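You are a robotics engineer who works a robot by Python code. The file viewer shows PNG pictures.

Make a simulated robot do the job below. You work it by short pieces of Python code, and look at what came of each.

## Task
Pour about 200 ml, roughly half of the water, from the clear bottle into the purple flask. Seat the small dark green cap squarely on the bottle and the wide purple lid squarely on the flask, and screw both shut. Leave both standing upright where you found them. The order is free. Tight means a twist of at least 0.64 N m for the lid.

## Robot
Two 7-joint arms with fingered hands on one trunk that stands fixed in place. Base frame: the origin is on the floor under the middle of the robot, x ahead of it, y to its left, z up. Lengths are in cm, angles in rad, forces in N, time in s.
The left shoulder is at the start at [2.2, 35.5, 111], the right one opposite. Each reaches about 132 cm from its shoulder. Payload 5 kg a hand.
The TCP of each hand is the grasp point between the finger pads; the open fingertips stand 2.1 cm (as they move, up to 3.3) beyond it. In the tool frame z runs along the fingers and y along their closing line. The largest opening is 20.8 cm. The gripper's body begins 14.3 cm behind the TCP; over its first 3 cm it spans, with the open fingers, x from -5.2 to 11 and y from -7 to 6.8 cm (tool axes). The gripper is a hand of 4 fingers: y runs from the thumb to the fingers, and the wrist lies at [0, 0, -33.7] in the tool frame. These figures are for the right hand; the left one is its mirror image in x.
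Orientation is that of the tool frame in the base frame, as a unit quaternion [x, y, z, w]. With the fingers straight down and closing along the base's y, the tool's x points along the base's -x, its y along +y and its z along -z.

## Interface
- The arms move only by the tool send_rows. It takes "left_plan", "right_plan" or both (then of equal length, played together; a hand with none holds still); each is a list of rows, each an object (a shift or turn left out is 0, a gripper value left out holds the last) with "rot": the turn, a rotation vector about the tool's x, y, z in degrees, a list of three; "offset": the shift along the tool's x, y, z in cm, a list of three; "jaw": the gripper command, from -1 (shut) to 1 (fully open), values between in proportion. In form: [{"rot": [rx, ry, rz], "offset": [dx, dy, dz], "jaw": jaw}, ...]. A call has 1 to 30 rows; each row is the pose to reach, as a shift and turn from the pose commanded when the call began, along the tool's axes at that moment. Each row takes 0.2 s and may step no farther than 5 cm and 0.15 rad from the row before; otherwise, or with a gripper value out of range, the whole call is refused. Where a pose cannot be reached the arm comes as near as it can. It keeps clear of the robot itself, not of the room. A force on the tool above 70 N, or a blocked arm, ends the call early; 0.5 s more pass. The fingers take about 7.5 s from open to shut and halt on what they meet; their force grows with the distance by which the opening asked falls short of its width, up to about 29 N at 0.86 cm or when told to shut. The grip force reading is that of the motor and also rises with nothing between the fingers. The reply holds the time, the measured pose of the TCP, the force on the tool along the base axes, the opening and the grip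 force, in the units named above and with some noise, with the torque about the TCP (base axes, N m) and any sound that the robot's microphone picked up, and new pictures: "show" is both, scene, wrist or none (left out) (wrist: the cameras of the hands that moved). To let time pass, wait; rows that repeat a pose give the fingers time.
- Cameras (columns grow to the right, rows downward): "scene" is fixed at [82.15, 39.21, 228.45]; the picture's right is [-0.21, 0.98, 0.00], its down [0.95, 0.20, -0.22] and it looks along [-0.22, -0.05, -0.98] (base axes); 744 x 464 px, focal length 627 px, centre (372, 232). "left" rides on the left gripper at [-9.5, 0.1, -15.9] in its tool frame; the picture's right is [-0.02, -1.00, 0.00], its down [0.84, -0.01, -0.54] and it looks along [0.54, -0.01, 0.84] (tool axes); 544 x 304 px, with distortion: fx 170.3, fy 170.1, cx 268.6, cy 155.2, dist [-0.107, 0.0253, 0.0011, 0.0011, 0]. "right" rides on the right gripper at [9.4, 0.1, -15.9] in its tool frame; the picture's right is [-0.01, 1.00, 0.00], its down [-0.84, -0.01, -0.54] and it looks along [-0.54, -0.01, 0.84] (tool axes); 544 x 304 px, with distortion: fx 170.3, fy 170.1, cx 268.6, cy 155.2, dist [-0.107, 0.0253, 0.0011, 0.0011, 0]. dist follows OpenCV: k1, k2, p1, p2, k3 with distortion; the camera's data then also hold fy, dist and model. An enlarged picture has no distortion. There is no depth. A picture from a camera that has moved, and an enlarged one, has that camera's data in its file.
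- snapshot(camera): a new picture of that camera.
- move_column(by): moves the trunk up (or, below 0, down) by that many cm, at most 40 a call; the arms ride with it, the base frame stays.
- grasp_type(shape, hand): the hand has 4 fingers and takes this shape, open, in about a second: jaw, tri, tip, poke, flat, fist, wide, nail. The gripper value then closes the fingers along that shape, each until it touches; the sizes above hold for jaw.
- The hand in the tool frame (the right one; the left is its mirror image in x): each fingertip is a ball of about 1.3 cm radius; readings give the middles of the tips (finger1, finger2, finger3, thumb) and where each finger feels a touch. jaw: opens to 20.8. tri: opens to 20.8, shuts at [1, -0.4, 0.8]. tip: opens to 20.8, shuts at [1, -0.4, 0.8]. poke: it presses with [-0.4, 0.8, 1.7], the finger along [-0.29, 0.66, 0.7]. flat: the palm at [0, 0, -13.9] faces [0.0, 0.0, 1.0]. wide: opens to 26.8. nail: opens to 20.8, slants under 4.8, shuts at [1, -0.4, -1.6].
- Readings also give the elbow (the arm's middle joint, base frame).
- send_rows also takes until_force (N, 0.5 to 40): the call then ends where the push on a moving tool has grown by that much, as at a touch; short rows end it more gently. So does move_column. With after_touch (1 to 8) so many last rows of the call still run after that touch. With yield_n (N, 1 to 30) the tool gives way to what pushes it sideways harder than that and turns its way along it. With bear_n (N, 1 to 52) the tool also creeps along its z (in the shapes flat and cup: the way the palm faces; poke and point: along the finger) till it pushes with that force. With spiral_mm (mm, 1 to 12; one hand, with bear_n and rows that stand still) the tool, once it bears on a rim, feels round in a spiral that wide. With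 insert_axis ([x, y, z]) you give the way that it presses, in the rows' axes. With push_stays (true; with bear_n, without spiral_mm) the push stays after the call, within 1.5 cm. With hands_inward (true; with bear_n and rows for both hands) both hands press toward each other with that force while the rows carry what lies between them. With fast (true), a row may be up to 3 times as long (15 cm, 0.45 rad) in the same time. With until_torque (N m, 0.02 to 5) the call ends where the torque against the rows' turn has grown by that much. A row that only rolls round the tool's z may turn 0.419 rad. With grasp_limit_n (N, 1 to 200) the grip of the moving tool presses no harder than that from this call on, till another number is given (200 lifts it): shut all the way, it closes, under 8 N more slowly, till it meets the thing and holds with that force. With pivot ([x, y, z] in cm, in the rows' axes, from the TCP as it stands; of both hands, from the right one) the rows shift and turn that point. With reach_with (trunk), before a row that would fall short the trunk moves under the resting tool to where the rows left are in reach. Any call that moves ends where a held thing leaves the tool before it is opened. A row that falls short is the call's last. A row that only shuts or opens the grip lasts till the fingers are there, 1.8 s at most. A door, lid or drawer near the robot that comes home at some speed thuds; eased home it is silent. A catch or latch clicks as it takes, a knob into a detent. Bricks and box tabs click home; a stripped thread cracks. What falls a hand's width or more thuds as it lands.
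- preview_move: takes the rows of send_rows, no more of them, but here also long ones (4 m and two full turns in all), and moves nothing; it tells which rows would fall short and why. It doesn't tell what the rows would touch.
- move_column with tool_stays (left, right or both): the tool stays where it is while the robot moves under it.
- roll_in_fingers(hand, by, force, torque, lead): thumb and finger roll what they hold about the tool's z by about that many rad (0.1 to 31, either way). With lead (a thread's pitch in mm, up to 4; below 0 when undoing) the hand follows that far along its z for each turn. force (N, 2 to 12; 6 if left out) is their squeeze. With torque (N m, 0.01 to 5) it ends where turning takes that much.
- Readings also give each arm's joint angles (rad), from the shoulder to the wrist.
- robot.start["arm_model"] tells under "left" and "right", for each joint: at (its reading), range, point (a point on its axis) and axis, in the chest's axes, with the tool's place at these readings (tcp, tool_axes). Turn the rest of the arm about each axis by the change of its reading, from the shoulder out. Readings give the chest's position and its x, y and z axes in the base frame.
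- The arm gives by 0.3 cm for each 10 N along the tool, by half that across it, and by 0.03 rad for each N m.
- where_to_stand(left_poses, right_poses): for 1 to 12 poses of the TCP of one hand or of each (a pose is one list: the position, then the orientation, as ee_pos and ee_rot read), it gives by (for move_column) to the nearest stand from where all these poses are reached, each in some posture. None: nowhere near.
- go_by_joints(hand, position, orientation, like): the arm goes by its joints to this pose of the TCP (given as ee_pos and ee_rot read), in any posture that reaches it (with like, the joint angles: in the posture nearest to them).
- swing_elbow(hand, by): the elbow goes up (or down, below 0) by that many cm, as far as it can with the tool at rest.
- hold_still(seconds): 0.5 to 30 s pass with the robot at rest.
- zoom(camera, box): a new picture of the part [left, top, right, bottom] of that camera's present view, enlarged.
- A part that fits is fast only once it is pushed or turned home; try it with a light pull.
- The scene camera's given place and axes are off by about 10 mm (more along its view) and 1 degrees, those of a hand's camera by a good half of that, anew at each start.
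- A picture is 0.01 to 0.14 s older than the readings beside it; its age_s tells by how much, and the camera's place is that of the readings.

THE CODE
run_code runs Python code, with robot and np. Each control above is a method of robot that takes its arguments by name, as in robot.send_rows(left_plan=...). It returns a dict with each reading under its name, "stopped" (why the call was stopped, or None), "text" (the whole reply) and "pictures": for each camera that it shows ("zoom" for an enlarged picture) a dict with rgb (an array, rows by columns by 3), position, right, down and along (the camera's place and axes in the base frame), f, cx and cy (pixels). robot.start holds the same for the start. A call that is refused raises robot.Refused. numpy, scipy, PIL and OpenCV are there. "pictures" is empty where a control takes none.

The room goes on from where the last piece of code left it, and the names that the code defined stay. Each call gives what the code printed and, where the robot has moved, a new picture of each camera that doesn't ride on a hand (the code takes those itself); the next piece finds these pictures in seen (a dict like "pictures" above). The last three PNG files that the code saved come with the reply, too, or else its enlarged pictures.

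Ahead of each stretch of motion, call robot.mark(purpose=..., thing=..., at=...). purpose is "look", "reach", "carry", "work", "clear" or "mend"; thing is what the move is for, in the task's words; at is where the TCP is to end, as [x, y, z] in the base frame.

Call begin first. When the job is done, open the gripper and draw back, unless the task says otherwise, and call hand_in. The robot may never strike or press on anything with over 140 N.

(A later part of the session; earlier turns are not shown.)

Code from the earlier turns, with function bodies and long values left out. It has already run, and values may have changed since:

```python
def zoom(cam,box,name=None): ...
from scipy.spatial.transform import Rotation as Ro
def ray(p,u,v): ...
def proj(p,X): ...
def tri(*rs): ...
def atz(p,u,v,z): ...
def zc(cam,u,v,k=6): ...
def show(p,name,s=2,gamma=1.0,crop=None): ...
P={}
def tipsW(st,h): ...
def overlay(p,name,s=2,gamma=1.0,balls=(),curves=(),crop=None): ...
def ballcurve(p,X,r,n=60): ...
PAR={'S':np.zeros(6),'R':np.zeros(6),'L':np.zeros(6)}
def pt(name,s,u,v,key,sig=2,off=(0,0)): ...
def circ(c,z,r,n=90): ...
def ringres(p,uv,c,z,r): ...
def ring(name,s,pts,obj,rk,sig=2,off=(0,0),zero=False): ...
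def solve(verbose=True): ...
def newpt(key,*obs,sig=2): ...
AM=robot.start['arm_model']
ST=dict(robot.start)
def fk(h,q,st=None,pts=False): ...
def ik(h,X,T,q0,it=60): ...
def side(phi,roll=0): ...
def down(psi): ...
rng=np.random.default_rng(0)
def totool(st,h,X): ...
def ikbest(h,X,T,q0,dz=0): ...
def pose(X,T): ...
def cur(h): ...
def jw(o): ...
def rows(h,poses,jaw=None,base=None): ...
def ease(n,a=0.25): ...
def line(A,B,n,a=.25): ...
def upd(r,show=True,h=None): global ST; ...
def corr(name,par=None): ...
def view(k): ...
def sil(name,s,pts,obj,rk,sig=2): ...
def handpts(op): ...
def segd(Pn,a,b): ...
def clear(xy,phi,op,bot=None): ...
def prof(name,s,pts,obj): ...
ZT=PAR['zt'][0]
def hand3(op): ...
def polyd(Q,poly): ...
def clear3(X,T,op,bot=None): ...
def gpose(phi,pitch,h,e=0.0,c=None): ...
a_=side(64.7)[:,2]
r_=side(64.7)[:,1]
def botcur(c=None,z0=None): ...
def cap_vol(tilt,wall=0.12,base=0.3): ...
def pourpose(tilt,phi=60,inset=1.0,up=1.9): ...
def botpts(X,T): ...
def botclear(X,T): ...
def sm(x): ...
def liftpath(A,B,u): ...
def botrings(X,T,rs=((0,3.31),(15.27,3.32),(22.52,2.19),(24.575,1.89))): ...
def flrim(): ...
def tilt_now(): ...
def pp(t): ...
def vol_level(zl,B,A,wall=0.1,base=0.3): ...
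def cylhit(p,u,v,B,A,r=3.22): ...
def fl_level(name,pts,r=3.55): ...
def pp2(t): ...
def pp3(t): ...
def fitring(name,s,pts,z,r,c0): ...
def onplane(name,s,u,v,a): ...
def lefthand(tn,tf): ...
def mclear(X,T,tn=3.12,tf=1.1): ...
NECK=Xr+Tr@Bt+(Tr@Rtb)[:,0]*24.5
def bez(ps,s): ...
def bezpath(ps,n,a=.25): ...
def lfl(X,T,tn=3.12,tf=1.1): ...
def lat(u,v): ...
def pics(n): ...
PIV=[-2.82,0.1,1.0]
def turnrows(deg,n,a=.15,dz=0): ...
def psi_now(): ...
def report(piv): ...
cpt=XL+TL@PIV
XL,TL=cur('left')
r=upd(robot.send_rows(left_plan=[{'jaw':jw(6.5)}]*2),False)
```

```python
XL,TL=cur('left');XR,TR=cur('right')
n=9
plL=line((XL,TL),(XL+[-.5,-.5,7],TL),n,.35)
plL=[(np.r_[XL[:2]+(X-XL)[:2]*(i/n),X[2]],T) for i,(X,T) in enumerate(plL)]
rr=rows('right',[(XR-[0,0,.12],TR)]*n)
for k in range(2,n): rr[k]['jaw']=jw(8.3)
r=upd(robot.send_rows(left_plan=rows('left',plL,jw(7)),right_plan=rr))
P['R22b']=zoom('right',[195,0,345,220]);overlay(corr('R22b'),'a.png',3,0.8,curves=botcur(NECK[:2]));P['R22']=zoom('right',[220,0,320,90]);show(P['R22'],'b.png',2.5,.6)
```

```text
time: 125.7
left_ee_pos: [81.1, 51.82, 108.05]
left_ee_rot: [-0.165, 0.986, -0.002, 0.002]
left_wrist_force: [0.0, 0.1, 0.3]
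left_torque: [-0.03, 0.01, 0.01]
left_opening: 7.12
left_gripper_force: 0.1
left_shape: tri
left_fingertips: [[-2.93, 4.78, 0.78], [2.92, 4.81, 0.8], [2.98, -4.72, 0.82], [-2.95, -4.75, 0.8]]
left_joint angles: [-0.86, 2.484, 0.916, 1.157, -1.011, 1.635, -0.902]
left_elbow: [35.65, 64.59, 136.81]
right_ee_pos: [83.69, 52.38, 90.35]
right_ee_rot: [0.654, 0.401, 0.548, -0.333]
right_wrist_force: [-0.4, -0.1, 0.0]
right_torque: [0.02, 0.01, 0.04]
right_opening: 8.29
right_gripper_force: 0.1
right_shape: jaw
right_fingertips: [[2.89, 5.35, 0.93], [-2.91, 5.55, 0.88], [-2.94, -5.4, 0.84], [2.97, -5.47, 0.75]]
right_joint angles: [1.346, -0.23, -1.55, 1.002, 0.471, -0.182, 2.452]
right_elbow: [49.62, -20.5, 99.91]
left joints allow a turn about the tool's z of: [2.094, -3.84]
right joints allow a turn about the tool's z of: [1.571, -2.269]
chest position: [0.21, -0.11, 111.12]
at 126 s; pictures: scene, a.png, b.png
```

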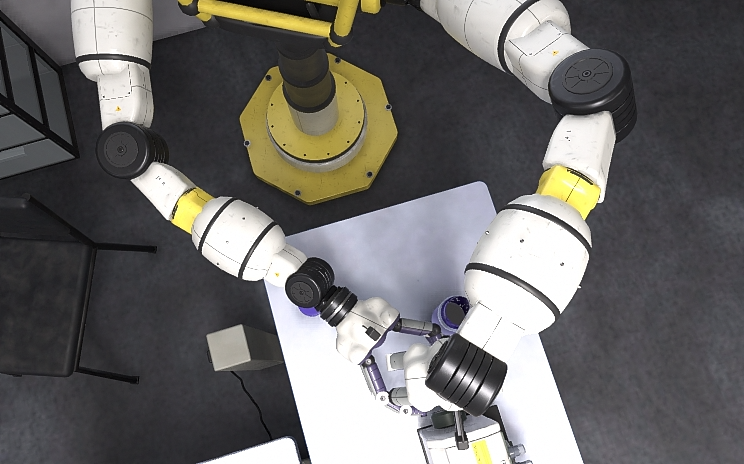

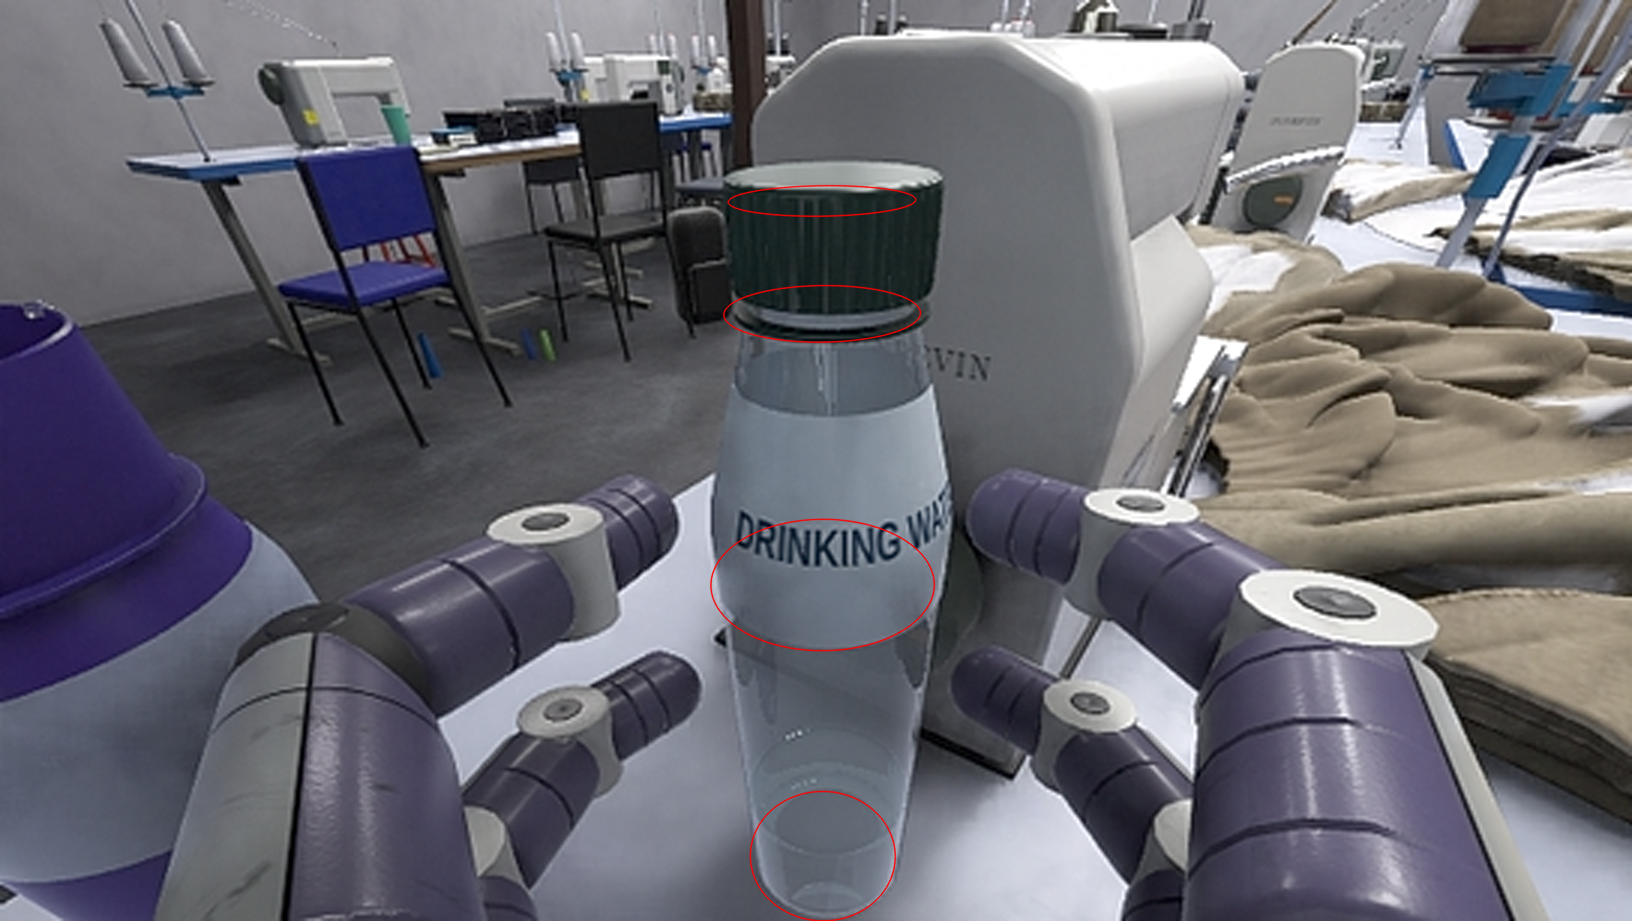

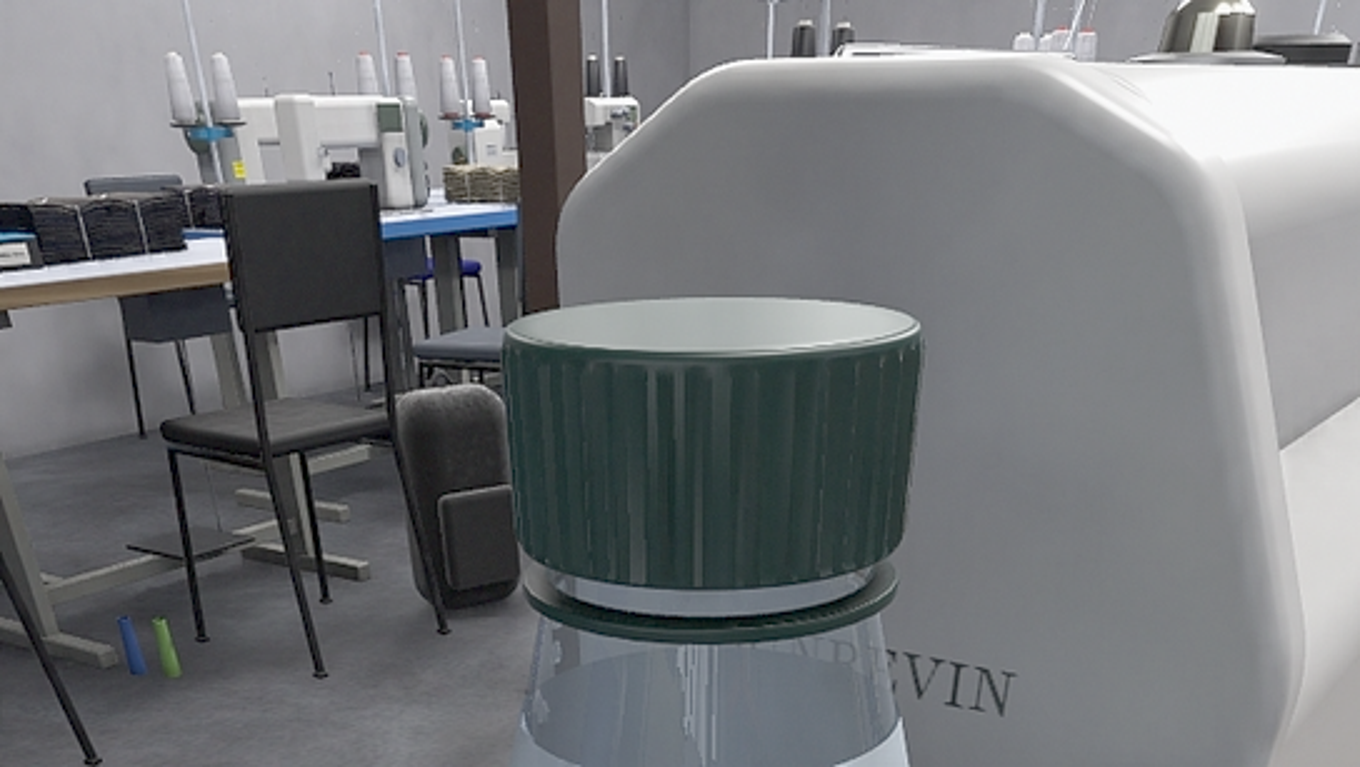

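```python
BOT2=NECK[:2]+0.18*r_[:2]+0.08*a_[:2]
XL,TL=cur('left');XR,TR=cur('right')
FG=gpose(55,10,14.3,0.05,PAR['fl']);aF=side(55)[:,2];aR=TR[:,2]*[1,1,0];aR/=np.linalg.norm(aR)
endR=FG[0]-2.5*aF
Xs,e=bezpath([XR,XR-14*aR+1.0*r_,np.r_[69,36,90.6],endR-13*aF,endR],30,.3)
rv=Ro.from_matrix(TR.T@FG[1]).as_rotvec()
plR=[(X,TR@Ro.from_rotvec(rv*sm((s-.2)/.6)).as_matrix()) for X,s in zip(Xs,e)]
ops=[8.3 if s<0.25 else 9.8 for s in e]
LH=np.r_[PAR['lid'],86.]
XsL,eL=bezpath([XL,XL+[0,-3,6],np.r_[80,28,114],LH+[1,0,18],LH],30,.3)
p0=psi_now()
plL=[(X,down(p0+(15-p0)*s)) for X,s in zip(XsL,ease(30,.2))]
def armcaps(h,q):
    X,T,J,_=fk(h,q,pts=True);out=[]
    for s in np.linspace(0,1,12): out.append([*(J[3]+(J[5]-J[3])*s),np.interp(s,[0,.35,.55,.75,.85,1],[7.5,6,7.8,7.5,5,6.4])])
    for s in np.linspace(0,1,4): out.append([*(X+T@[0,0,-33+10*s]),4.8])
    H=hand3(9.8 if h=='right' else 7);out+=list(np.c_[X+H[:,:3]@T.T,H[:,3]])
    out.append([*(X+T@[9.5 if h=='right' else -9.5,0,-17.5]),2.5])
    return np.array(out)
qR=np.array(ST['right_joint angles']);qL=np.array(ST['left_joint angles'])
for (X,T),(X2,T2),op in zip(plR+[FG],plL+[(LH-[0,0,7.5],down(15))],ops+[9.8]):
    qR,e1=ik('right',X,T,qR);qL,e2=ik('left',X2,T2,qL);A1=armcaps('right',qR);A2=armcaps('left',qL)
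    dd=(np.linalg.norm(A1[:,None,:3]-A2[None,:,:3],axis=2)-A1[:,None,3]-A2[None,:,3]).min()
    print(X.round(1),clear3(X,T,op,BOT2)[:2],qR.round(2),X2.round(1),qL[[1,6]].round(2),round(dd,1),round(e1+e2,3))
print(robot.preview_move(right_plan=rows('right',plR),left_plan=rows('left',plL))['text'])
```

```text
[83.7 52.3 90.4] [0.79 0.77] [ 1.35 -0.23 -1.55  1.    0.48 -0.18  2.45] [ 81.1  51.8 108.2] [ 2.49 -0.89] 5.8 0.0
[83.5 52.  90.4] [0.89 0.77] [ 1.34 -0.22 -1.55  1.01  0.47 -0.19  2.45] [ 81.1  51.6 108.5] [ 2.49 -0.86] 6.1 0.0
[83.4 51.6 90.4] [1.07 0.81] [ 1.34 -0.21 -1.54  1.03  0.46 -0.2   2.45] [ 81.1  51.1 109. ] [ 2.5  -0.81] 6.5 0.0
[83.1 51.  90.4] [1.36 0.87] [ 1.33 -0.2  -1.53  1.06  0.45 -0.21  2.45] [ 81.1  50.5 109.6] [ 2.51 -0.73] 7.0 0.0
[82.7 50.3 90.4] [1.8  1.08] [ 1.32 -0.18 -1.52  1.1   0.44 -0.23  2.45] [ 81.   49.5 110.2] [ 2.53 -0.63] 7.6 0.0
[82.2 49.4 90.4] [2.21 1.5 ] [ 1.31 -0.15 -1.51  1.14  0.43 -0.24  2.45] [ 80.9  48.1 110.7] [ 2.54 -0.49] 8.3 0.001
[81.6 48.3 90.4] [2.38 2.14] [ 1.3  -0.13 -1.5   1.19  0.41 -0.27  2.45] [ 80.7  46.5 111.2] [ 2.54 -0.33] 9.0 0.004
[80.8 47.1 90.4] [2.68 2.96] [ 1.29 -0.1  -1.49  1.24  0.4  -0.29  2.45] [ 80.5  44.6 111.5] [ 2.54 -0.16] 9.8 0.006
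[79.9 45.9 90.4] [3.22 4.01] [ 1.27 -0.06 -1.47  1.3   0.38 -0.32  2.46] [ 80.2  42.4 111.6] [2.54 0.02] 9.3 0.008
[78.8 44.6 90.4] [2.9  5.59] [ 1.25 -0.03 -1.46  1.36  0.35 -0.35  2.46] [ 79.7  40.2 111.5] [2.54 0.2 ] 8.1 0.012
[77.6 43.4 90.4] [2.98 6.79] [ 1.23 -0.01 -1.44  1.42  0.32 -0.4   2.47] [ 79.2  37.9 111.2] [2.54 0.39] 7.0 0.016
[76.3 42.4 90.4] [3.25 8.02] [ 1.2   0.01 -1.42  1.48  0.29 -0.44  2.47] [ 78.7  35.7 110.6] [2.54 0.57] 6.1 0.021
[74.8 41.5 90.5] [3.65 9.2 ] [ 1.18  0.03 -1.4   1.54  0.26 -0.49  2.48] [ 78.   33.6 109.8] [2.54 0.75] 5.4 0.027
[73.3 40.8 90.5] [ 4.03 10.35] [ 1.15  0.04 -1.39  1.59  0.22 -0.55  2.49] [ 77.4  31.6 108.8] [2.54 0.93] 5.4 0.033
[71.7 40.3 90.5] [ 4.41 11.44] [ 1.12  0.05 -1.38  1.64  0.18 -0.6   2.51] [ 76.6  29.8 107.5] [2.54 1.1 ] 6.0 0.038
[70.  40.1 90.6] [ 4.79 12.43] [ 1.1   0.04 -1.37  1.69  0.14 -0.66  2.52] [ 75.9  28.1 106. ] [2.54 1.27] 5.0 0.043
[68.3 40.2 90.6] [ 5.14 13.25] [ 1.07  0.03 -1.36  1.72  0.11 -0.71  2.53] [ 75.1  26.7 104.4] [2.54 1.43] 4.9 0.048
[66.7 40.7 90.6] [ 5.39 13.84] [ 1.05  0.02 -1.36  1.75  0.07 -0.76  2.54] [ 74.4  25.4 102.5] [2.54 1.59] 4.5 0.051
[65.3 41.6 90.7] [ 5.47 14.1 ] [ 1.03 -0.01 -1.36  1.76  0.04 -0.79  2.55] [ 73.7  24.4 100.6] [2.54 1.74] 4.6 0.053
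[64.3 43.  90.7] [ 5.3  13.94] [ 1.02 -0.04 -1.37  1.75  0.02 -0.82  2.55] [73.1 23.6 98.5] [2.54 1.89] 4.2 0.054
[63.8 44.6 90.7] [ 4.81 13.34] [ 1.02 -0.07 -1.37  1.72  0.01 -0.83  2.56] [72.5 23.  96.3] [2.54 2.04] 3.7 0.055
[63.8 46.2 90.7] [ 4.13 12.46] [ 1.02 -0.1  -1.37  1.69 -0.   -0.83  2.56] [72.  22.5 94.2] [2.54 2.18] 3.5 0.057
[64.  47.5 90.7] [ 3.44 11.52] [ 1.02 -0.13 -1.37  1.65 -0.   -0.82  2.56] [71.7 22.2 92.3] [2.54 2.32] 3.3 0.059
[64.4 48.7 90.7] [ 2.83 10.64] [ 1.03 -0.15 -1.37  1.62 -0.   -0.8   2.56] [71.4 22.1 90.6] [2.54 2.46] 3.4 0.062
[64.9 49.6 90.7] [2.35 9.87] [ 1.03 -0.17 -1.37  1.59 -0.   -0.79  2.56] [71.3 22.  89.2] [2.54 2.58] 3.4 0.066
[65.3 50.3 90.7] [1.98 9.22] [ 1.04 -0.18 -1.37  1.56 -0.   -0.78  2.56] [71.1 21.9 88.1] [2.54 2.68] 3.5 0.069
[65.6 50.9 90.7] [1.72 8.71] [ 1.04 -0.19 -1.37  1.54  0.   -0.77  2.56] [71.1 21.9 87.2] [2.54 2.76] 3.2 0.073
[65.9 51.3 90.7] [1.56 8.34] [ 1.04 -0.2  -1.37  1.53  0.   -0.77  2.56] [71.  21.9 86.5] [2.54 2.81] 3.1 0.075
[66.  51.5 90.7] [1.47 8.12] [ 1.05 -0.2  -1.37  1.52  0.   -0.76  2.56] [71.  21.9 86.1] [2.54 2.84] 3.1 0.077
[66.1 51.6 90.7] [1.44 8.05] [ 1.05 -0.2  -1.37  1.52  0.   -0.76  2.56] [71.  21.9 86. ] [2.54 2.85] 3.1 0.078
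[67.5 53.7 90.7] [1.16 6.14] [ 1.06 -0.24 -1.36  1.44  0.01 -0.72  2.56] [71.  21.9 78.5] [2.54 2.86] 2.9 0.135
left hand would fall short: row 25, 26, 27, 28, 29, 30 (row 25: joint 1, 2 at its end (1 is at the shoulder); short by 1.4 cm and 0.122 rad; the last pose is in reach with the trunk moved by -15.0 cm; with reach_with the robot looks for a place from which the rows are in reach)
left fingertips at the last pose, as now bent (base frame): [[69.4, 16.4, 85.3], [75.0, 18.0, 85.3], [72.5, 27.1, 85.3], [66.8, 25.7, 85.3]]
right fingertips at the last pose, as now bent (base frame): [[71.3, 49.6, 93.5], [70.8, 48.8, 87.7], [61.8, 54.9, 87.8], [62.4, 55.8, 93.6]]
at 126 s; pictures: scene
```

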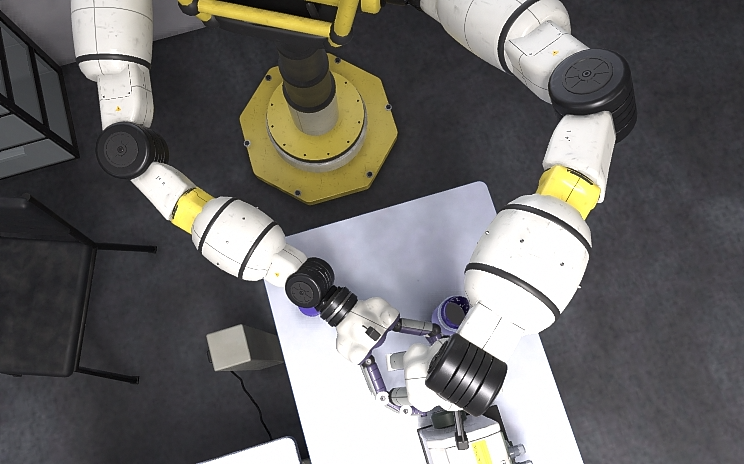

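```python
LG=(np.r_[PAR['lid'],78.5],down(10))
for dz in (0,-10,-15,-20,-25,-30):
    print(dz,'lid',*ikbest('left',*LG,np.array([-1.,2.5,0.,1.7,-.9,1.,2.7]),dz))
    print('   top',*ikbest('left',np.r_[PAR['fl'],104],down(45),np.array([-.6,2.3,0.3,1.4,-.7,1.5,2.7]),dz))
    print('   R',*ikbest('right',*FG,np.array([1.2,-.24,-1.36,1.44,0.1,-.72,2.56]),dz))
rg=np.array(AM['left']['range']);sol=[]
for k in range(80):
    q,e_=ik('left',*LG,rng.uniform(rg[:,0],rg[:,1]))
    if e_<1e-3: sol.append(q)
for q in sorted(sol,key=lambda q:q[0]): print(q,fk('left',q,pts=True)[2][3])
```

```text
0 lid [-1.145  2.624  1.011  1.707 -1.235  1.204  2.768] -0.06 0.01 [ 44.878  57.926 127.957]
   top [-0.544  2.328  0.595  1.608 -0.946  1.463  2.783] 0.22 0.0 [ 23.939  71.049 140.593]
   R [ 1.095 -0.238 -1.398  1.435  0.007 -0.72   2.613] 0.16 0.0 [ 45.624 -20.057  89.118]
-10 lid [-1.085  2.595  1.127  1.681 -1.179  1.362  2.747] -0.03 0.01 [ 43.12   59.059 120.565]
   top [-0.534  2.348  0.724  1.474 -0.93   1.649  2.762] 0.22 0.0 [ 23.869  70.044 131.816]
   R [ 1.277 -0.243 -1.383  1.476  0.166 -0.796  2.636] 0.16 0.0 [ 48.831 -19.834  87.401]
-15 lid [-1.061  2.589  1.187  1.653 -1.154  1.444  2.736] -0.02 0.01 [ 42.47   59.236 116.672]
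   top [-0.53   2.375  0.774  1.39  -0.918  1.734  2.741] 0.19 0.0 [ 24.185  68.896 127.846]
   R [ 1.372 -0.246 -1.373  1.48   0.249 -0.819  2.648] 0.16 0.0 [ 49.89  -19.717  86.927]
-20 lid [-1.041  2.59   1.249  1.614 -1.132  1.527  2.726] -0.02 0.01 [ 41.991  59.13  112.7  ]
   top [-0.523  2.417  0.804  1.291 -0.9    1.811  2.709] 0.15 0.0 [ 24.604  67.193 124.272]
   R [ 1.469 -0.247 -1.362  1.474  0.334 -0.832  2.659] 0.15 0.0 [ 50.534 -19.633  86.648]
-25 lid [-1.023  2.598  1.31   1.565 -1.114  1.61   2.715] -0.03 0.01 [ 41.672  58.717 108.713]
   top [-0.515  2.472  0.815  1.176 -0.877  1.884  2.664] 0.09 0.0 [ 25.155  64.935 120.94 ]
   R [ 1.569 -0.248 -1.352  1.457  0.424 -0.834  2.668] 0.15 0.0 [ 50.726 -19.597  86.526]
-30 lid [-1.005  2.613  1.368  1.504 -1.099  1.693  2.701] -0.05 0.01 [ 41.461  57.966 104.814]
   top [-0.512  2.538  0.815  1.038 -0.856  1.96   2.605] 0.03 0.01 [ 25.984  62.116 117.617]
   R [ 1.672 -0.248 -1.348  1.429  0.519 -0.825  2.673] 0.15 0.0 [ 50.429 -19.613  86.534]
[ 1.169  0.506 -0.98   1.707 -1.9    1.977  2.771] [45.321 57.413 94.705]
[ 1.169  0.506 -0.98   1.707  1.242 -1.977 -0.371] [45.318 57.421 94.706]
[ 1.169  0.506 -0.98   1.707  1.242 -1.977 -0.371] [45.318 57.421 94.706]
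[ 1.169  0.506 -0.98   1.707  1.242 -1.977 -0.371] [45.318 57.421 94.706]
[ 1.169  0.506 -0.98   1.707  1.242 -1.977 -0.371] [45.318 57.421 94.706]
[ 1.169  0.506 -0.98   1.707  1.242 -1.977 -0.371] [45.318 57.421 94.706]
[ 1.169  0.506 -0.98   1.707  1.242 -1.977 -0.371] [45.318 57.421 94.706]
[ 1.169  0.506 -0.98   1.707 -1.9    1.977  2.771] [45.322 57.421 94.717]
[ 1.169  0.506 -0.98   1.707 -1.9    1.977  2.771] [45.322 57.421 94.717]
[ 1.193  0.52  -1.016  1.707  1.267 -1.952 -0.362] [45.411 57.983 95.749]
[ 1.267  0.555 -1.123  1.707  1.337 -1.876 -0.34 ] [45.642 59.412 98.887]
[ 1.291  0.564 -1.156  1.707  1.358 -1.853 -0.334] [45.698 59.778 99.85 ]
[ 1.325  0.576 -1.205  1.707  1.387 -1.82  -0.327] [ 45.77   60.258 101.263]
[ 1.352  0.584 -1.241  1.707  1.408 -1.795 -0.323] [ 45.815  60.575 102.328]
[ 1.507  0.613 -1.454  1.707 -1.618  1.654  2.834] [ 45.945  61.716 108.47 ]
[ 1.589  0.617 -1.564  1.707 -1.56   1.583  2.835] [ 45.926  61.875 111.62 ]
[ 1.679  0.613 -1.687  1.707 -1.496  1.503  2.832] [ 45.839  61.718 115.119]
[ 1.809  0.591 -1.864  1.707  1.741 -1.386 -0.324] [ 45.582  60.857 120.216]
[ 1.825  0.586 -1.887  1.707 -1.387  1.371  2.814] [ 45.541  60.678 120.883]
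[ 1.965  0.534 -2.085  1.707  1.875 -1.236 -0.362] [ 45.032  58.585 126.623]
[ 2.177  0.38  -2.413  1.706 -0.998  0.997  2.655] [ 43.593  52.014 136.069]
at 126 s; pictures: none, as the robot has not moved
```

```python
def lean(psi,t,az):   # wrist leans toward azimuth az by t degrees
    ax=np.array([-np.sin(np.radians(az)),np.cos(np.radians(az)),0]);return Ro.from_rotvec(ax*np.radians(t)).as_matrix()@down(psi)
for dz in (0,-10,-14):
  for t in (3.5,4.5,8):
    print(dz,t,[(az,ikbest('left',LG[0],lean(10,t,az),np.array([-1.,2.5,1.,1.7,-1.1,1.3,2.7]),dz)[0][:2]) for az in (80,100,120,140)])
LH=np.r_[PAR['lid'],97.]
XsL,eL=bezpath([XL,XL+[0,-3,5],np.r_[80,28,116],LH+[1,0,10],LH],30,.3)
plL=[(X,lean(p0+(10-p0)*s,7*sm(ee),110)) for X,s,ee in zip(XsL,ease(30,.2),eL)]
qR=np.array(ST['right_joint angles']);qL=np.array(ST['left_joint angles'])
for i,((X,T),(X2,T2)) in enumerate(zip(plR,plL)):
    qR,e1=ik('right',X,T,qR);qL,m,e2,_=ikbest('left',X2,T2,qL);A1=armcaps('right',qR);A2=armcaps('left',qL)
    dd=(np.linalg.norm(A1[:,None,:3]-A2[None,:,:3],axis=2)-A1[:,None,3]-A2[None,:,3]).min()
    if i%2: print(X2.round(1),qL.round(3),round(dd,1))
print(robot.preview_move(right_plan=rows('right',plR),left_plan=rows('left',plL))['text'])
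```

```text
0 3.5 [(80, array([-1.129,  2.602])), (100, array([-1.123,  2.596])), (120, array([-1.119,  2.594])), (140, array([-1.119,  2.595]))]
0 4.5 [(80, array([-1.125,  2.596])), (100, array([-1.117,  2.589])), (120, array([-1.112,  2.585])), (140, array([-1.111,  2.587]))]
0 8 [(80, array([-1.111,  2.577])), (100, array([-1.096,  2.562])), (120, array([-1.087,  2.557])), (140, array([-1.086,  2.56 ]))]
-10 3.5 [(80, array([-1.069,  2.572])), (100, array([-1.062,  2.566])), (120, array([-1.057,  2.563])), (140, array([-1.057,  2.564]))]
-10 4.5 [(80, array([-1.065,  2.566])), (100, array([-1.055,  2.558])), (120, array([-1.05 ,  2.554])), (140, array([-1.048,  2.555]))]
-10 8 [(80, array([-1.05 ,  2.545])), (100, array([-1.033,  2.529])), (120, array([-1.023,  2.523])), (140, array([-1.02 ,  2.526]))]
-14 3.5 [(80, array([-1.05 ,  2.567])), (100, array([-1.042,  2.56 ])), (120, array([-1.038,  2.557])), (140, array([-1.037,  2.558]))]
-14 4.5 [(80, array([-1.045,  2.56 ])), (100, array([-1.036,  2.552])), (120, array([-1.03 ,  2.548])), (140, array([-1.028,  2.549]))]
-14 8 [(80, array([-1.031,  2.539])), (100, array([-1.013,  2.523])), (120, array([-1.002,  2.516])), (140, array([-0.999,  2.519]))]
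[ 81.1  51.6 108.4] [-0.926  2.455  1.059  1.151 -1.103  1.701 -0.829] 6.0
[ 81.1  50.6 109.3] [-0.927  2.465  1.08   1.146 -1.106  1.716 -0.692] 6.9
[ 80.9  48.7 110.4] [-0.931  2.48   1.112  1.148 -1.108  1.733 -0.456] 8.4
[ 80.6  45.8 111.3] [-0.938  2.498  1.153  1.162 -1.109  1.745 -0.162] 10.2
[ 80.1  42.1 112. ] [-0.947  2.516  1.199  1.191 -1.105  1.748  0.15 ] 9.7
[ 79.3  38.3 112.1] [-0.956  2.53   1.238  1.233 -1.099  1.738  0.467] 8.5
[ 78.3  34.5 111.7] [-0.965  2.54   1.268  1.286 -1.09   1.715  0.785] 8.2
[ 77.1  30.9 110.7] [-0.974  2.546  1.287  1.349 -1.08   1.678  1.104] 8.8
[ 75.7  27.7 109. ] [-0.98   2.547  1.291  1.421 -1.072  1.627  1.419] 9.0
[ 74.1  25.  106.6] [-0.985  2.543  1.28   1.5   -1.069  1.564  1.728] 10.0
[ 72.7  23.2 103.6] [-0.989  2.536  1.253  1.577 -1.071  1.493  2.025] 8.4
[ 71.7  22.3 100.8] [-0.993  2.529  1.223  1.632 -1.079  1.435  2.302] 8.0
[71.2 22.  98.7] [-0.996  2.525  1.195  1.666 -1.086  1.393  2.523] 6.3
[71.  21.9 97.4] [-0.996  2.524  1.175  1.682 -1.089  1.367  2.652] 5.3
[71.  21.9 97. ] [-0.995  2.524  1.167  1.687 -1.09   1.358  2.694] 5.0
every row is in reach
left fingertips at the last pose, as now bent (base frame): [[69.0, 16.5, 96.8], [74.7, 17.6, 96.9], [73.1, 26.9, 95.8], [67.2, 25.9, 95.6]]
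right fingertips at the last pose, as now bent (base frame): [[71.3, 49.6, 93.5], [70.8, 48.8, 87.7], [61.8, 54.9, 87.8], [62.4, 55.8, 93.6]]
at 126 s; pictures: scene
```

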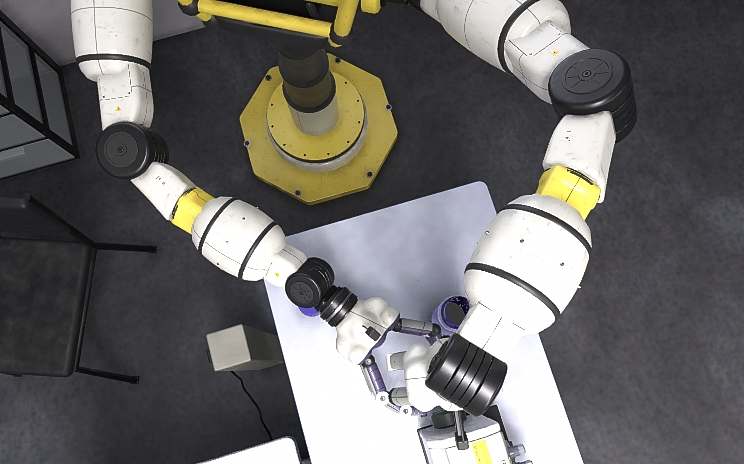

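```python
def gap(Rp,Lp,dz):
    qR,mR,_,el=ikbest('right',*Rp,np.array([1.2,-.24,-1.36,1.44,0.1,-.72,2.56]),dz);ps=np.arctan2(Lp[1][1,0],Lp[1][0,0])
    qL,mL,_,_=ikbest('left',*Lp,np.array([-1.,2.5,1.,1.7,-1.1,1.3,2.55+ps]),dz)
    A1=armcaps('right',qR);A2=armcaps('left',qL);D=(np.linalg.norm(A1[:,None,:3]-A2[None,:,:3],axis=2)-A1[:,None,3]-A2[None,:,3]);i,j=np.unravel_index(D.argmin(),D.shape)
    return round(D.min(),1),int(i),int(j),mR,mL
for phi in (55,50,46):
    for psi in (10,-20,-60):
        print(phi,psi,gap(gpose(phi,10,14.3,0.05,PAR['fl']),(LG[0],lean(psi,4,120)),-14),gap(gpose(phi,10,14.3,-2.5,PAR['fl']),(LG[0]+[0,0,8],lean(psi,4,120)),-12))
```

```text
55 10 (np.float64(1.6), 160, 7, 0.16, 0.01) (np.float64(3.9), 154, 57, 0.19, 0.01)
55 -20 (np.float64(1.5), 160, 7, 0.16, 0.01) (np.float64(4.5), 156, 160, 0.19, 0.02)
55 -60 (np.float64(1.5), 160, 7, 0.16, 0.01) (np.float64(3.9), 157, 160, 0.19, 0.02)
50 10 (np.float64(1.5), 160, 6, 0.12, 0.01) (np.float64(5.7), 155, 57, 0.15, 0.01)
50 -20 (np.float64(1.5), 160, 6, 0.12, 0.01) (np.float64(5.6), 156, 160, 0.15, 0.02)
50 -60 (np.float64(1.5), 160, 6, 0.12, 0.01) (np.float64(5.3), 158, 160, 0.15, 0.02)
46 10 (np.float64(1.6), 160, 6, 0.08, 0.01) (np.float64(6.9), 160, 6, 0.11, 0.01)
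46 -20 (np.float64(1.5), 160, 6, 0.08, 0.01) (np.float64(6.8), 156, 160, 0.11, 0.02)
46 -60 (np.float64(1.5), 160, 6, 0.08, 0.01) (np.float64(6.4), 158, 160, 0.11, 0.02)
at 126 s; pictures: none, as the robot has not moved
```

```python
FG=gpose(52,8,12.7,0.05,PAR['fl']);aF=side(52)[:,2]
print(gap(FG,(LG[0],lean(10,4,120)),-14))
endR=FG[0]-2.5*aF
Xs,e=bezpath([XR,XR-14*aR+1.0*r_,np.r_[68.5,36,89.5],endR-13*aF,endR],30,.3)
rv=Ro.from_matrix(TR.T@FG[1]).as_rotvec()
plR=[(X,TR@Ro.from_rotvec(rv*sm((s-.2)/.6)).as_matrix()) for X,s in zip(Xs,e)]
ops=[8.3 if s<0.25 else 9.8 for s in e]
cl=np.array([clear3(X,T,op,BOT2)[:2] for (X,T),op in zip(plR,ops)]);print(cl.T)
plL=[(X,lean(p0+(10-p0)*s,5*sm(ee*1.5),120)) for X,s,ee in zip(XsL,ease(30,.2),eL)]
pv=robot.preview_move(right_plan=rows('right',plR),left_plan=rows('left',plL))['text'];print(pv)
if pv.startswith('every') and cl.min()>0.6:
    robot.mark(purpose='reach',thing='purple flask (right hand) and wide purple lid (left hand)',at=[float(v) for v in FG[0]])
    r=upd(robot.send_rows(right_plan=rows('right',plR,[jw(o) for o in ops]),left_plan=rows('left',plL),show='wrist'))
    show(r['pictures']['right'],'a.png',2.5,0.8);show(r['pictures']['left'],'b.png',2.5,0.8)
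```

```text
(np.float64(3.7), 160, 6, 0.13, 0.01)
[[ 0.79  0.89  1.07  1.37  1.81  2.21  2.37  2.67  3.2   2.83  2.9   3.15  3.54  3.89  4.25  4.63  4.98  5.25  5.38  5.27  4.86  4.2   3.52  2.91  2.41  2.03
   1.77  1.59  1.5   1.47]
 [ 0.77  0.77  0.81  0.88  1.09  1.53  2.15  2.98  4.03  5.62  6.84  8.11  9.33 10.54 11.68 12.73 13.62 14.28 14.62 14.52 13.95 13.06 12.09 11.17 10.35  9.67
   9.13  8.74  8.51  8.43]]
every row is in reach
left fingertips at the last pose, as now bent (base frame): [[69.0, 16.6, 96.6], [74.7, 17.6, 96.7], [73.1, 26.9, 96.0], [67.2, 26.0, 95.8]]
right fingertips at the last pose, as now bent (base frame): [[71.0, 49.4, 91.9], [70.6, 48.7, 86.1], [61.9, 55.3, 86.1], [62.4, 56.0, 92.0]]
time: 132.1
left_ee_pos: [71.01, 21.88, 97.04]
left_ee_rot: [0.995, 0.09, 0.018, 0.038]
left_wrist_force: [-0.1, -0.4, 0.3]
left_torque: [-0.01, 0.02, -0.01]
left_opening: 7.12
left_gripper_force: 0.0
left_shape: tri
left_fingertips: [[-2.93, 4.78, 0.78], [2.92, 4.81, 0.8], [2.98, -4.72, 0.82], [-2.95, -4.75, 0.8]]
left_joint angles: [-0.963, 2.562, 1.122, 1.679, -1.079, 1.358, 2.705]
left_elbow: [39.89, 60.67, 135.09]
right_ee_pos: [65.97, 51.81, 89.18]
right_ee_rot: [0.678, 0.332, 0.589, -0.289]
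right_wrist_force: [-1.1, 0.3, 0.3]
right_torque: [-0.02, -0.04, -0.04]
right_opening: 9.78
right_gripper_force: 0.0
right_shape: jaw
right_fingertips: [[2.98, 6.1, 0.9], [-2.89, 6.08, 0.87], [-2.93, -6.19, 0.82], [3.01, -6.23, 0.82]]
right_joint angles: [0.956, -0.225, -1.351, 1.506, -0.138, -0.771, 2.583]
right_elbow: [42.31, -20.63, 83.39]
left joints allow a turn about the tool's z of: [5.76, -0.175]
right joints allow a turn about the tool's z of: [0.524, -1.745]
chest position: [0.12, 0.03, 111.22]
at 132 s; pictures: scene, a.png, b.png
```

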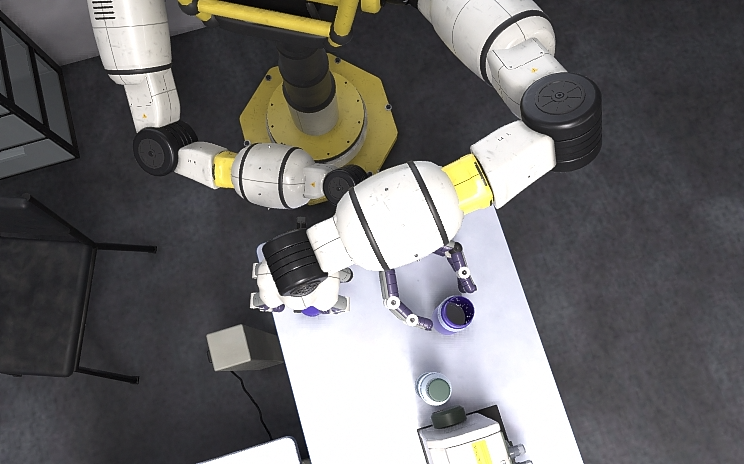

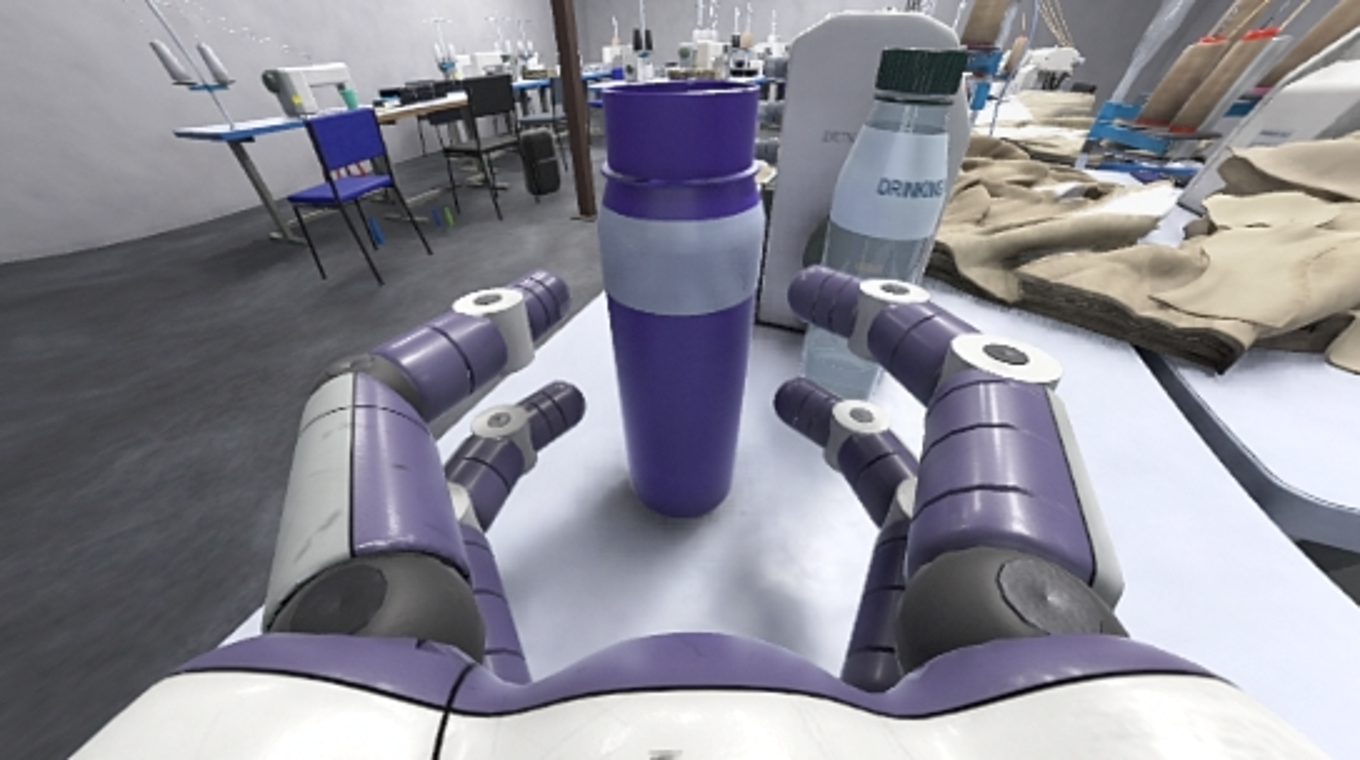

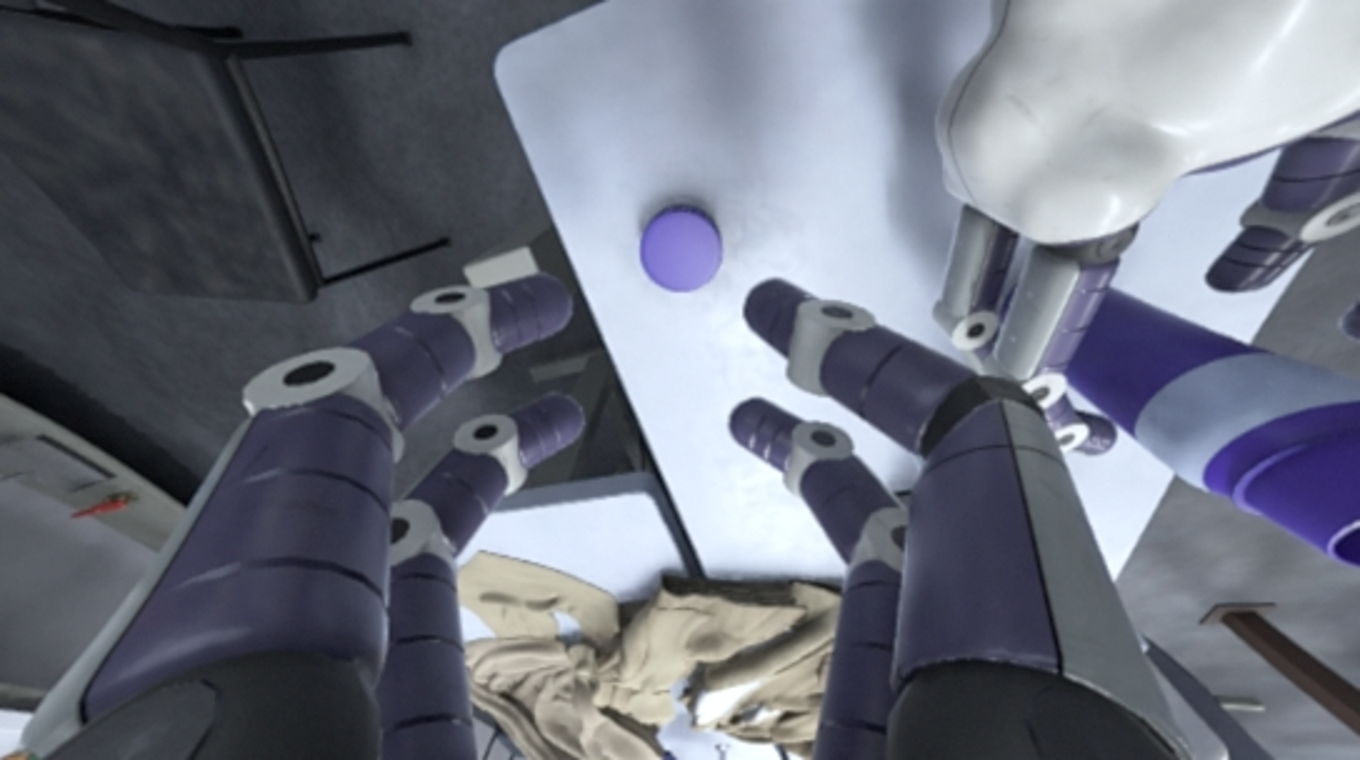

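```python
P['R23w']=zoom('right',[305,85,385,165]);P['L23']=zc('left',272,100)
overlay(corr('R23w'),'a.png',3,0.9,curves=botcur(BOT2)[:2])
robot.mark(purpose='reach',thing='wide purple lid',at=[71.0,21.9,78.6])
r=upd(robot.move_column(by=-13.5,tool_stays='right'))
P['L24']=zoom('left',[215,90,315,190])
overlay(corr('L24'),'b.png',3,0.9,curves=[circ(PAR['lid'],ZT+2.63,3.27)])
P['R24']=zoom('right',[195,0,345,220]);overlay(corr('R24'),'c.png',3,0.8,curves=flrim()+[circ(PAR['fl'],ZT+15.68,3.72)])
```

```text
time: 134.8
left_ee_pos: [71.11, 21.86, 83.51]
left_ee_rot: [0.995, 0.089, 0.018, 0.038]
left_wrist_force: [-0.2, 0.0, -0.7]
left_torque: [0.0, 0.05, 0.04]
left_opening: 7.12
left_gripper_force: 0.0
left_shape: tri
left_fingertips: [[-2.93, 4.78, 0.78], [2.92, 4.81, 0.8], [2.98, -4.72, 0.82], [-2.95, -4.75, 0.8]]
left_joint angles: [-0.895, 2.562, 1.093, 1.705, -1.061, 1.335, 2.709]
left_elbow: [40.21, 60.72, 122.38]
right_ee_pos: [66.03, 51.68, 89.13]
right_ee_rot: [0.678, 0.331, 0.589, -0.289]
right_wrist_force: [0.0, -0.7, -0.3]
right_torque: [-0.02, 0.01, 0.0]
right_opening: 9.78
right_gripper_force: 0.1
right_shape: jaw
right_fingertips: [[2.98, 6.1, 0.9], [-2.89, 6.08, 0.87], [-2.93, -6.19, 0.82], [3.01, -6.23, 0.82]]
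right_joint angles: [1.143, -0.269, -1.255, 1.583, 0.049, -0.923, 2.489]
right_elbow: [46.6, -18.44, 76.6]
chest position: [1.25, -0.02, 97.8]
at 135 s; pictures: scene, a.png, b.png, c.png
```

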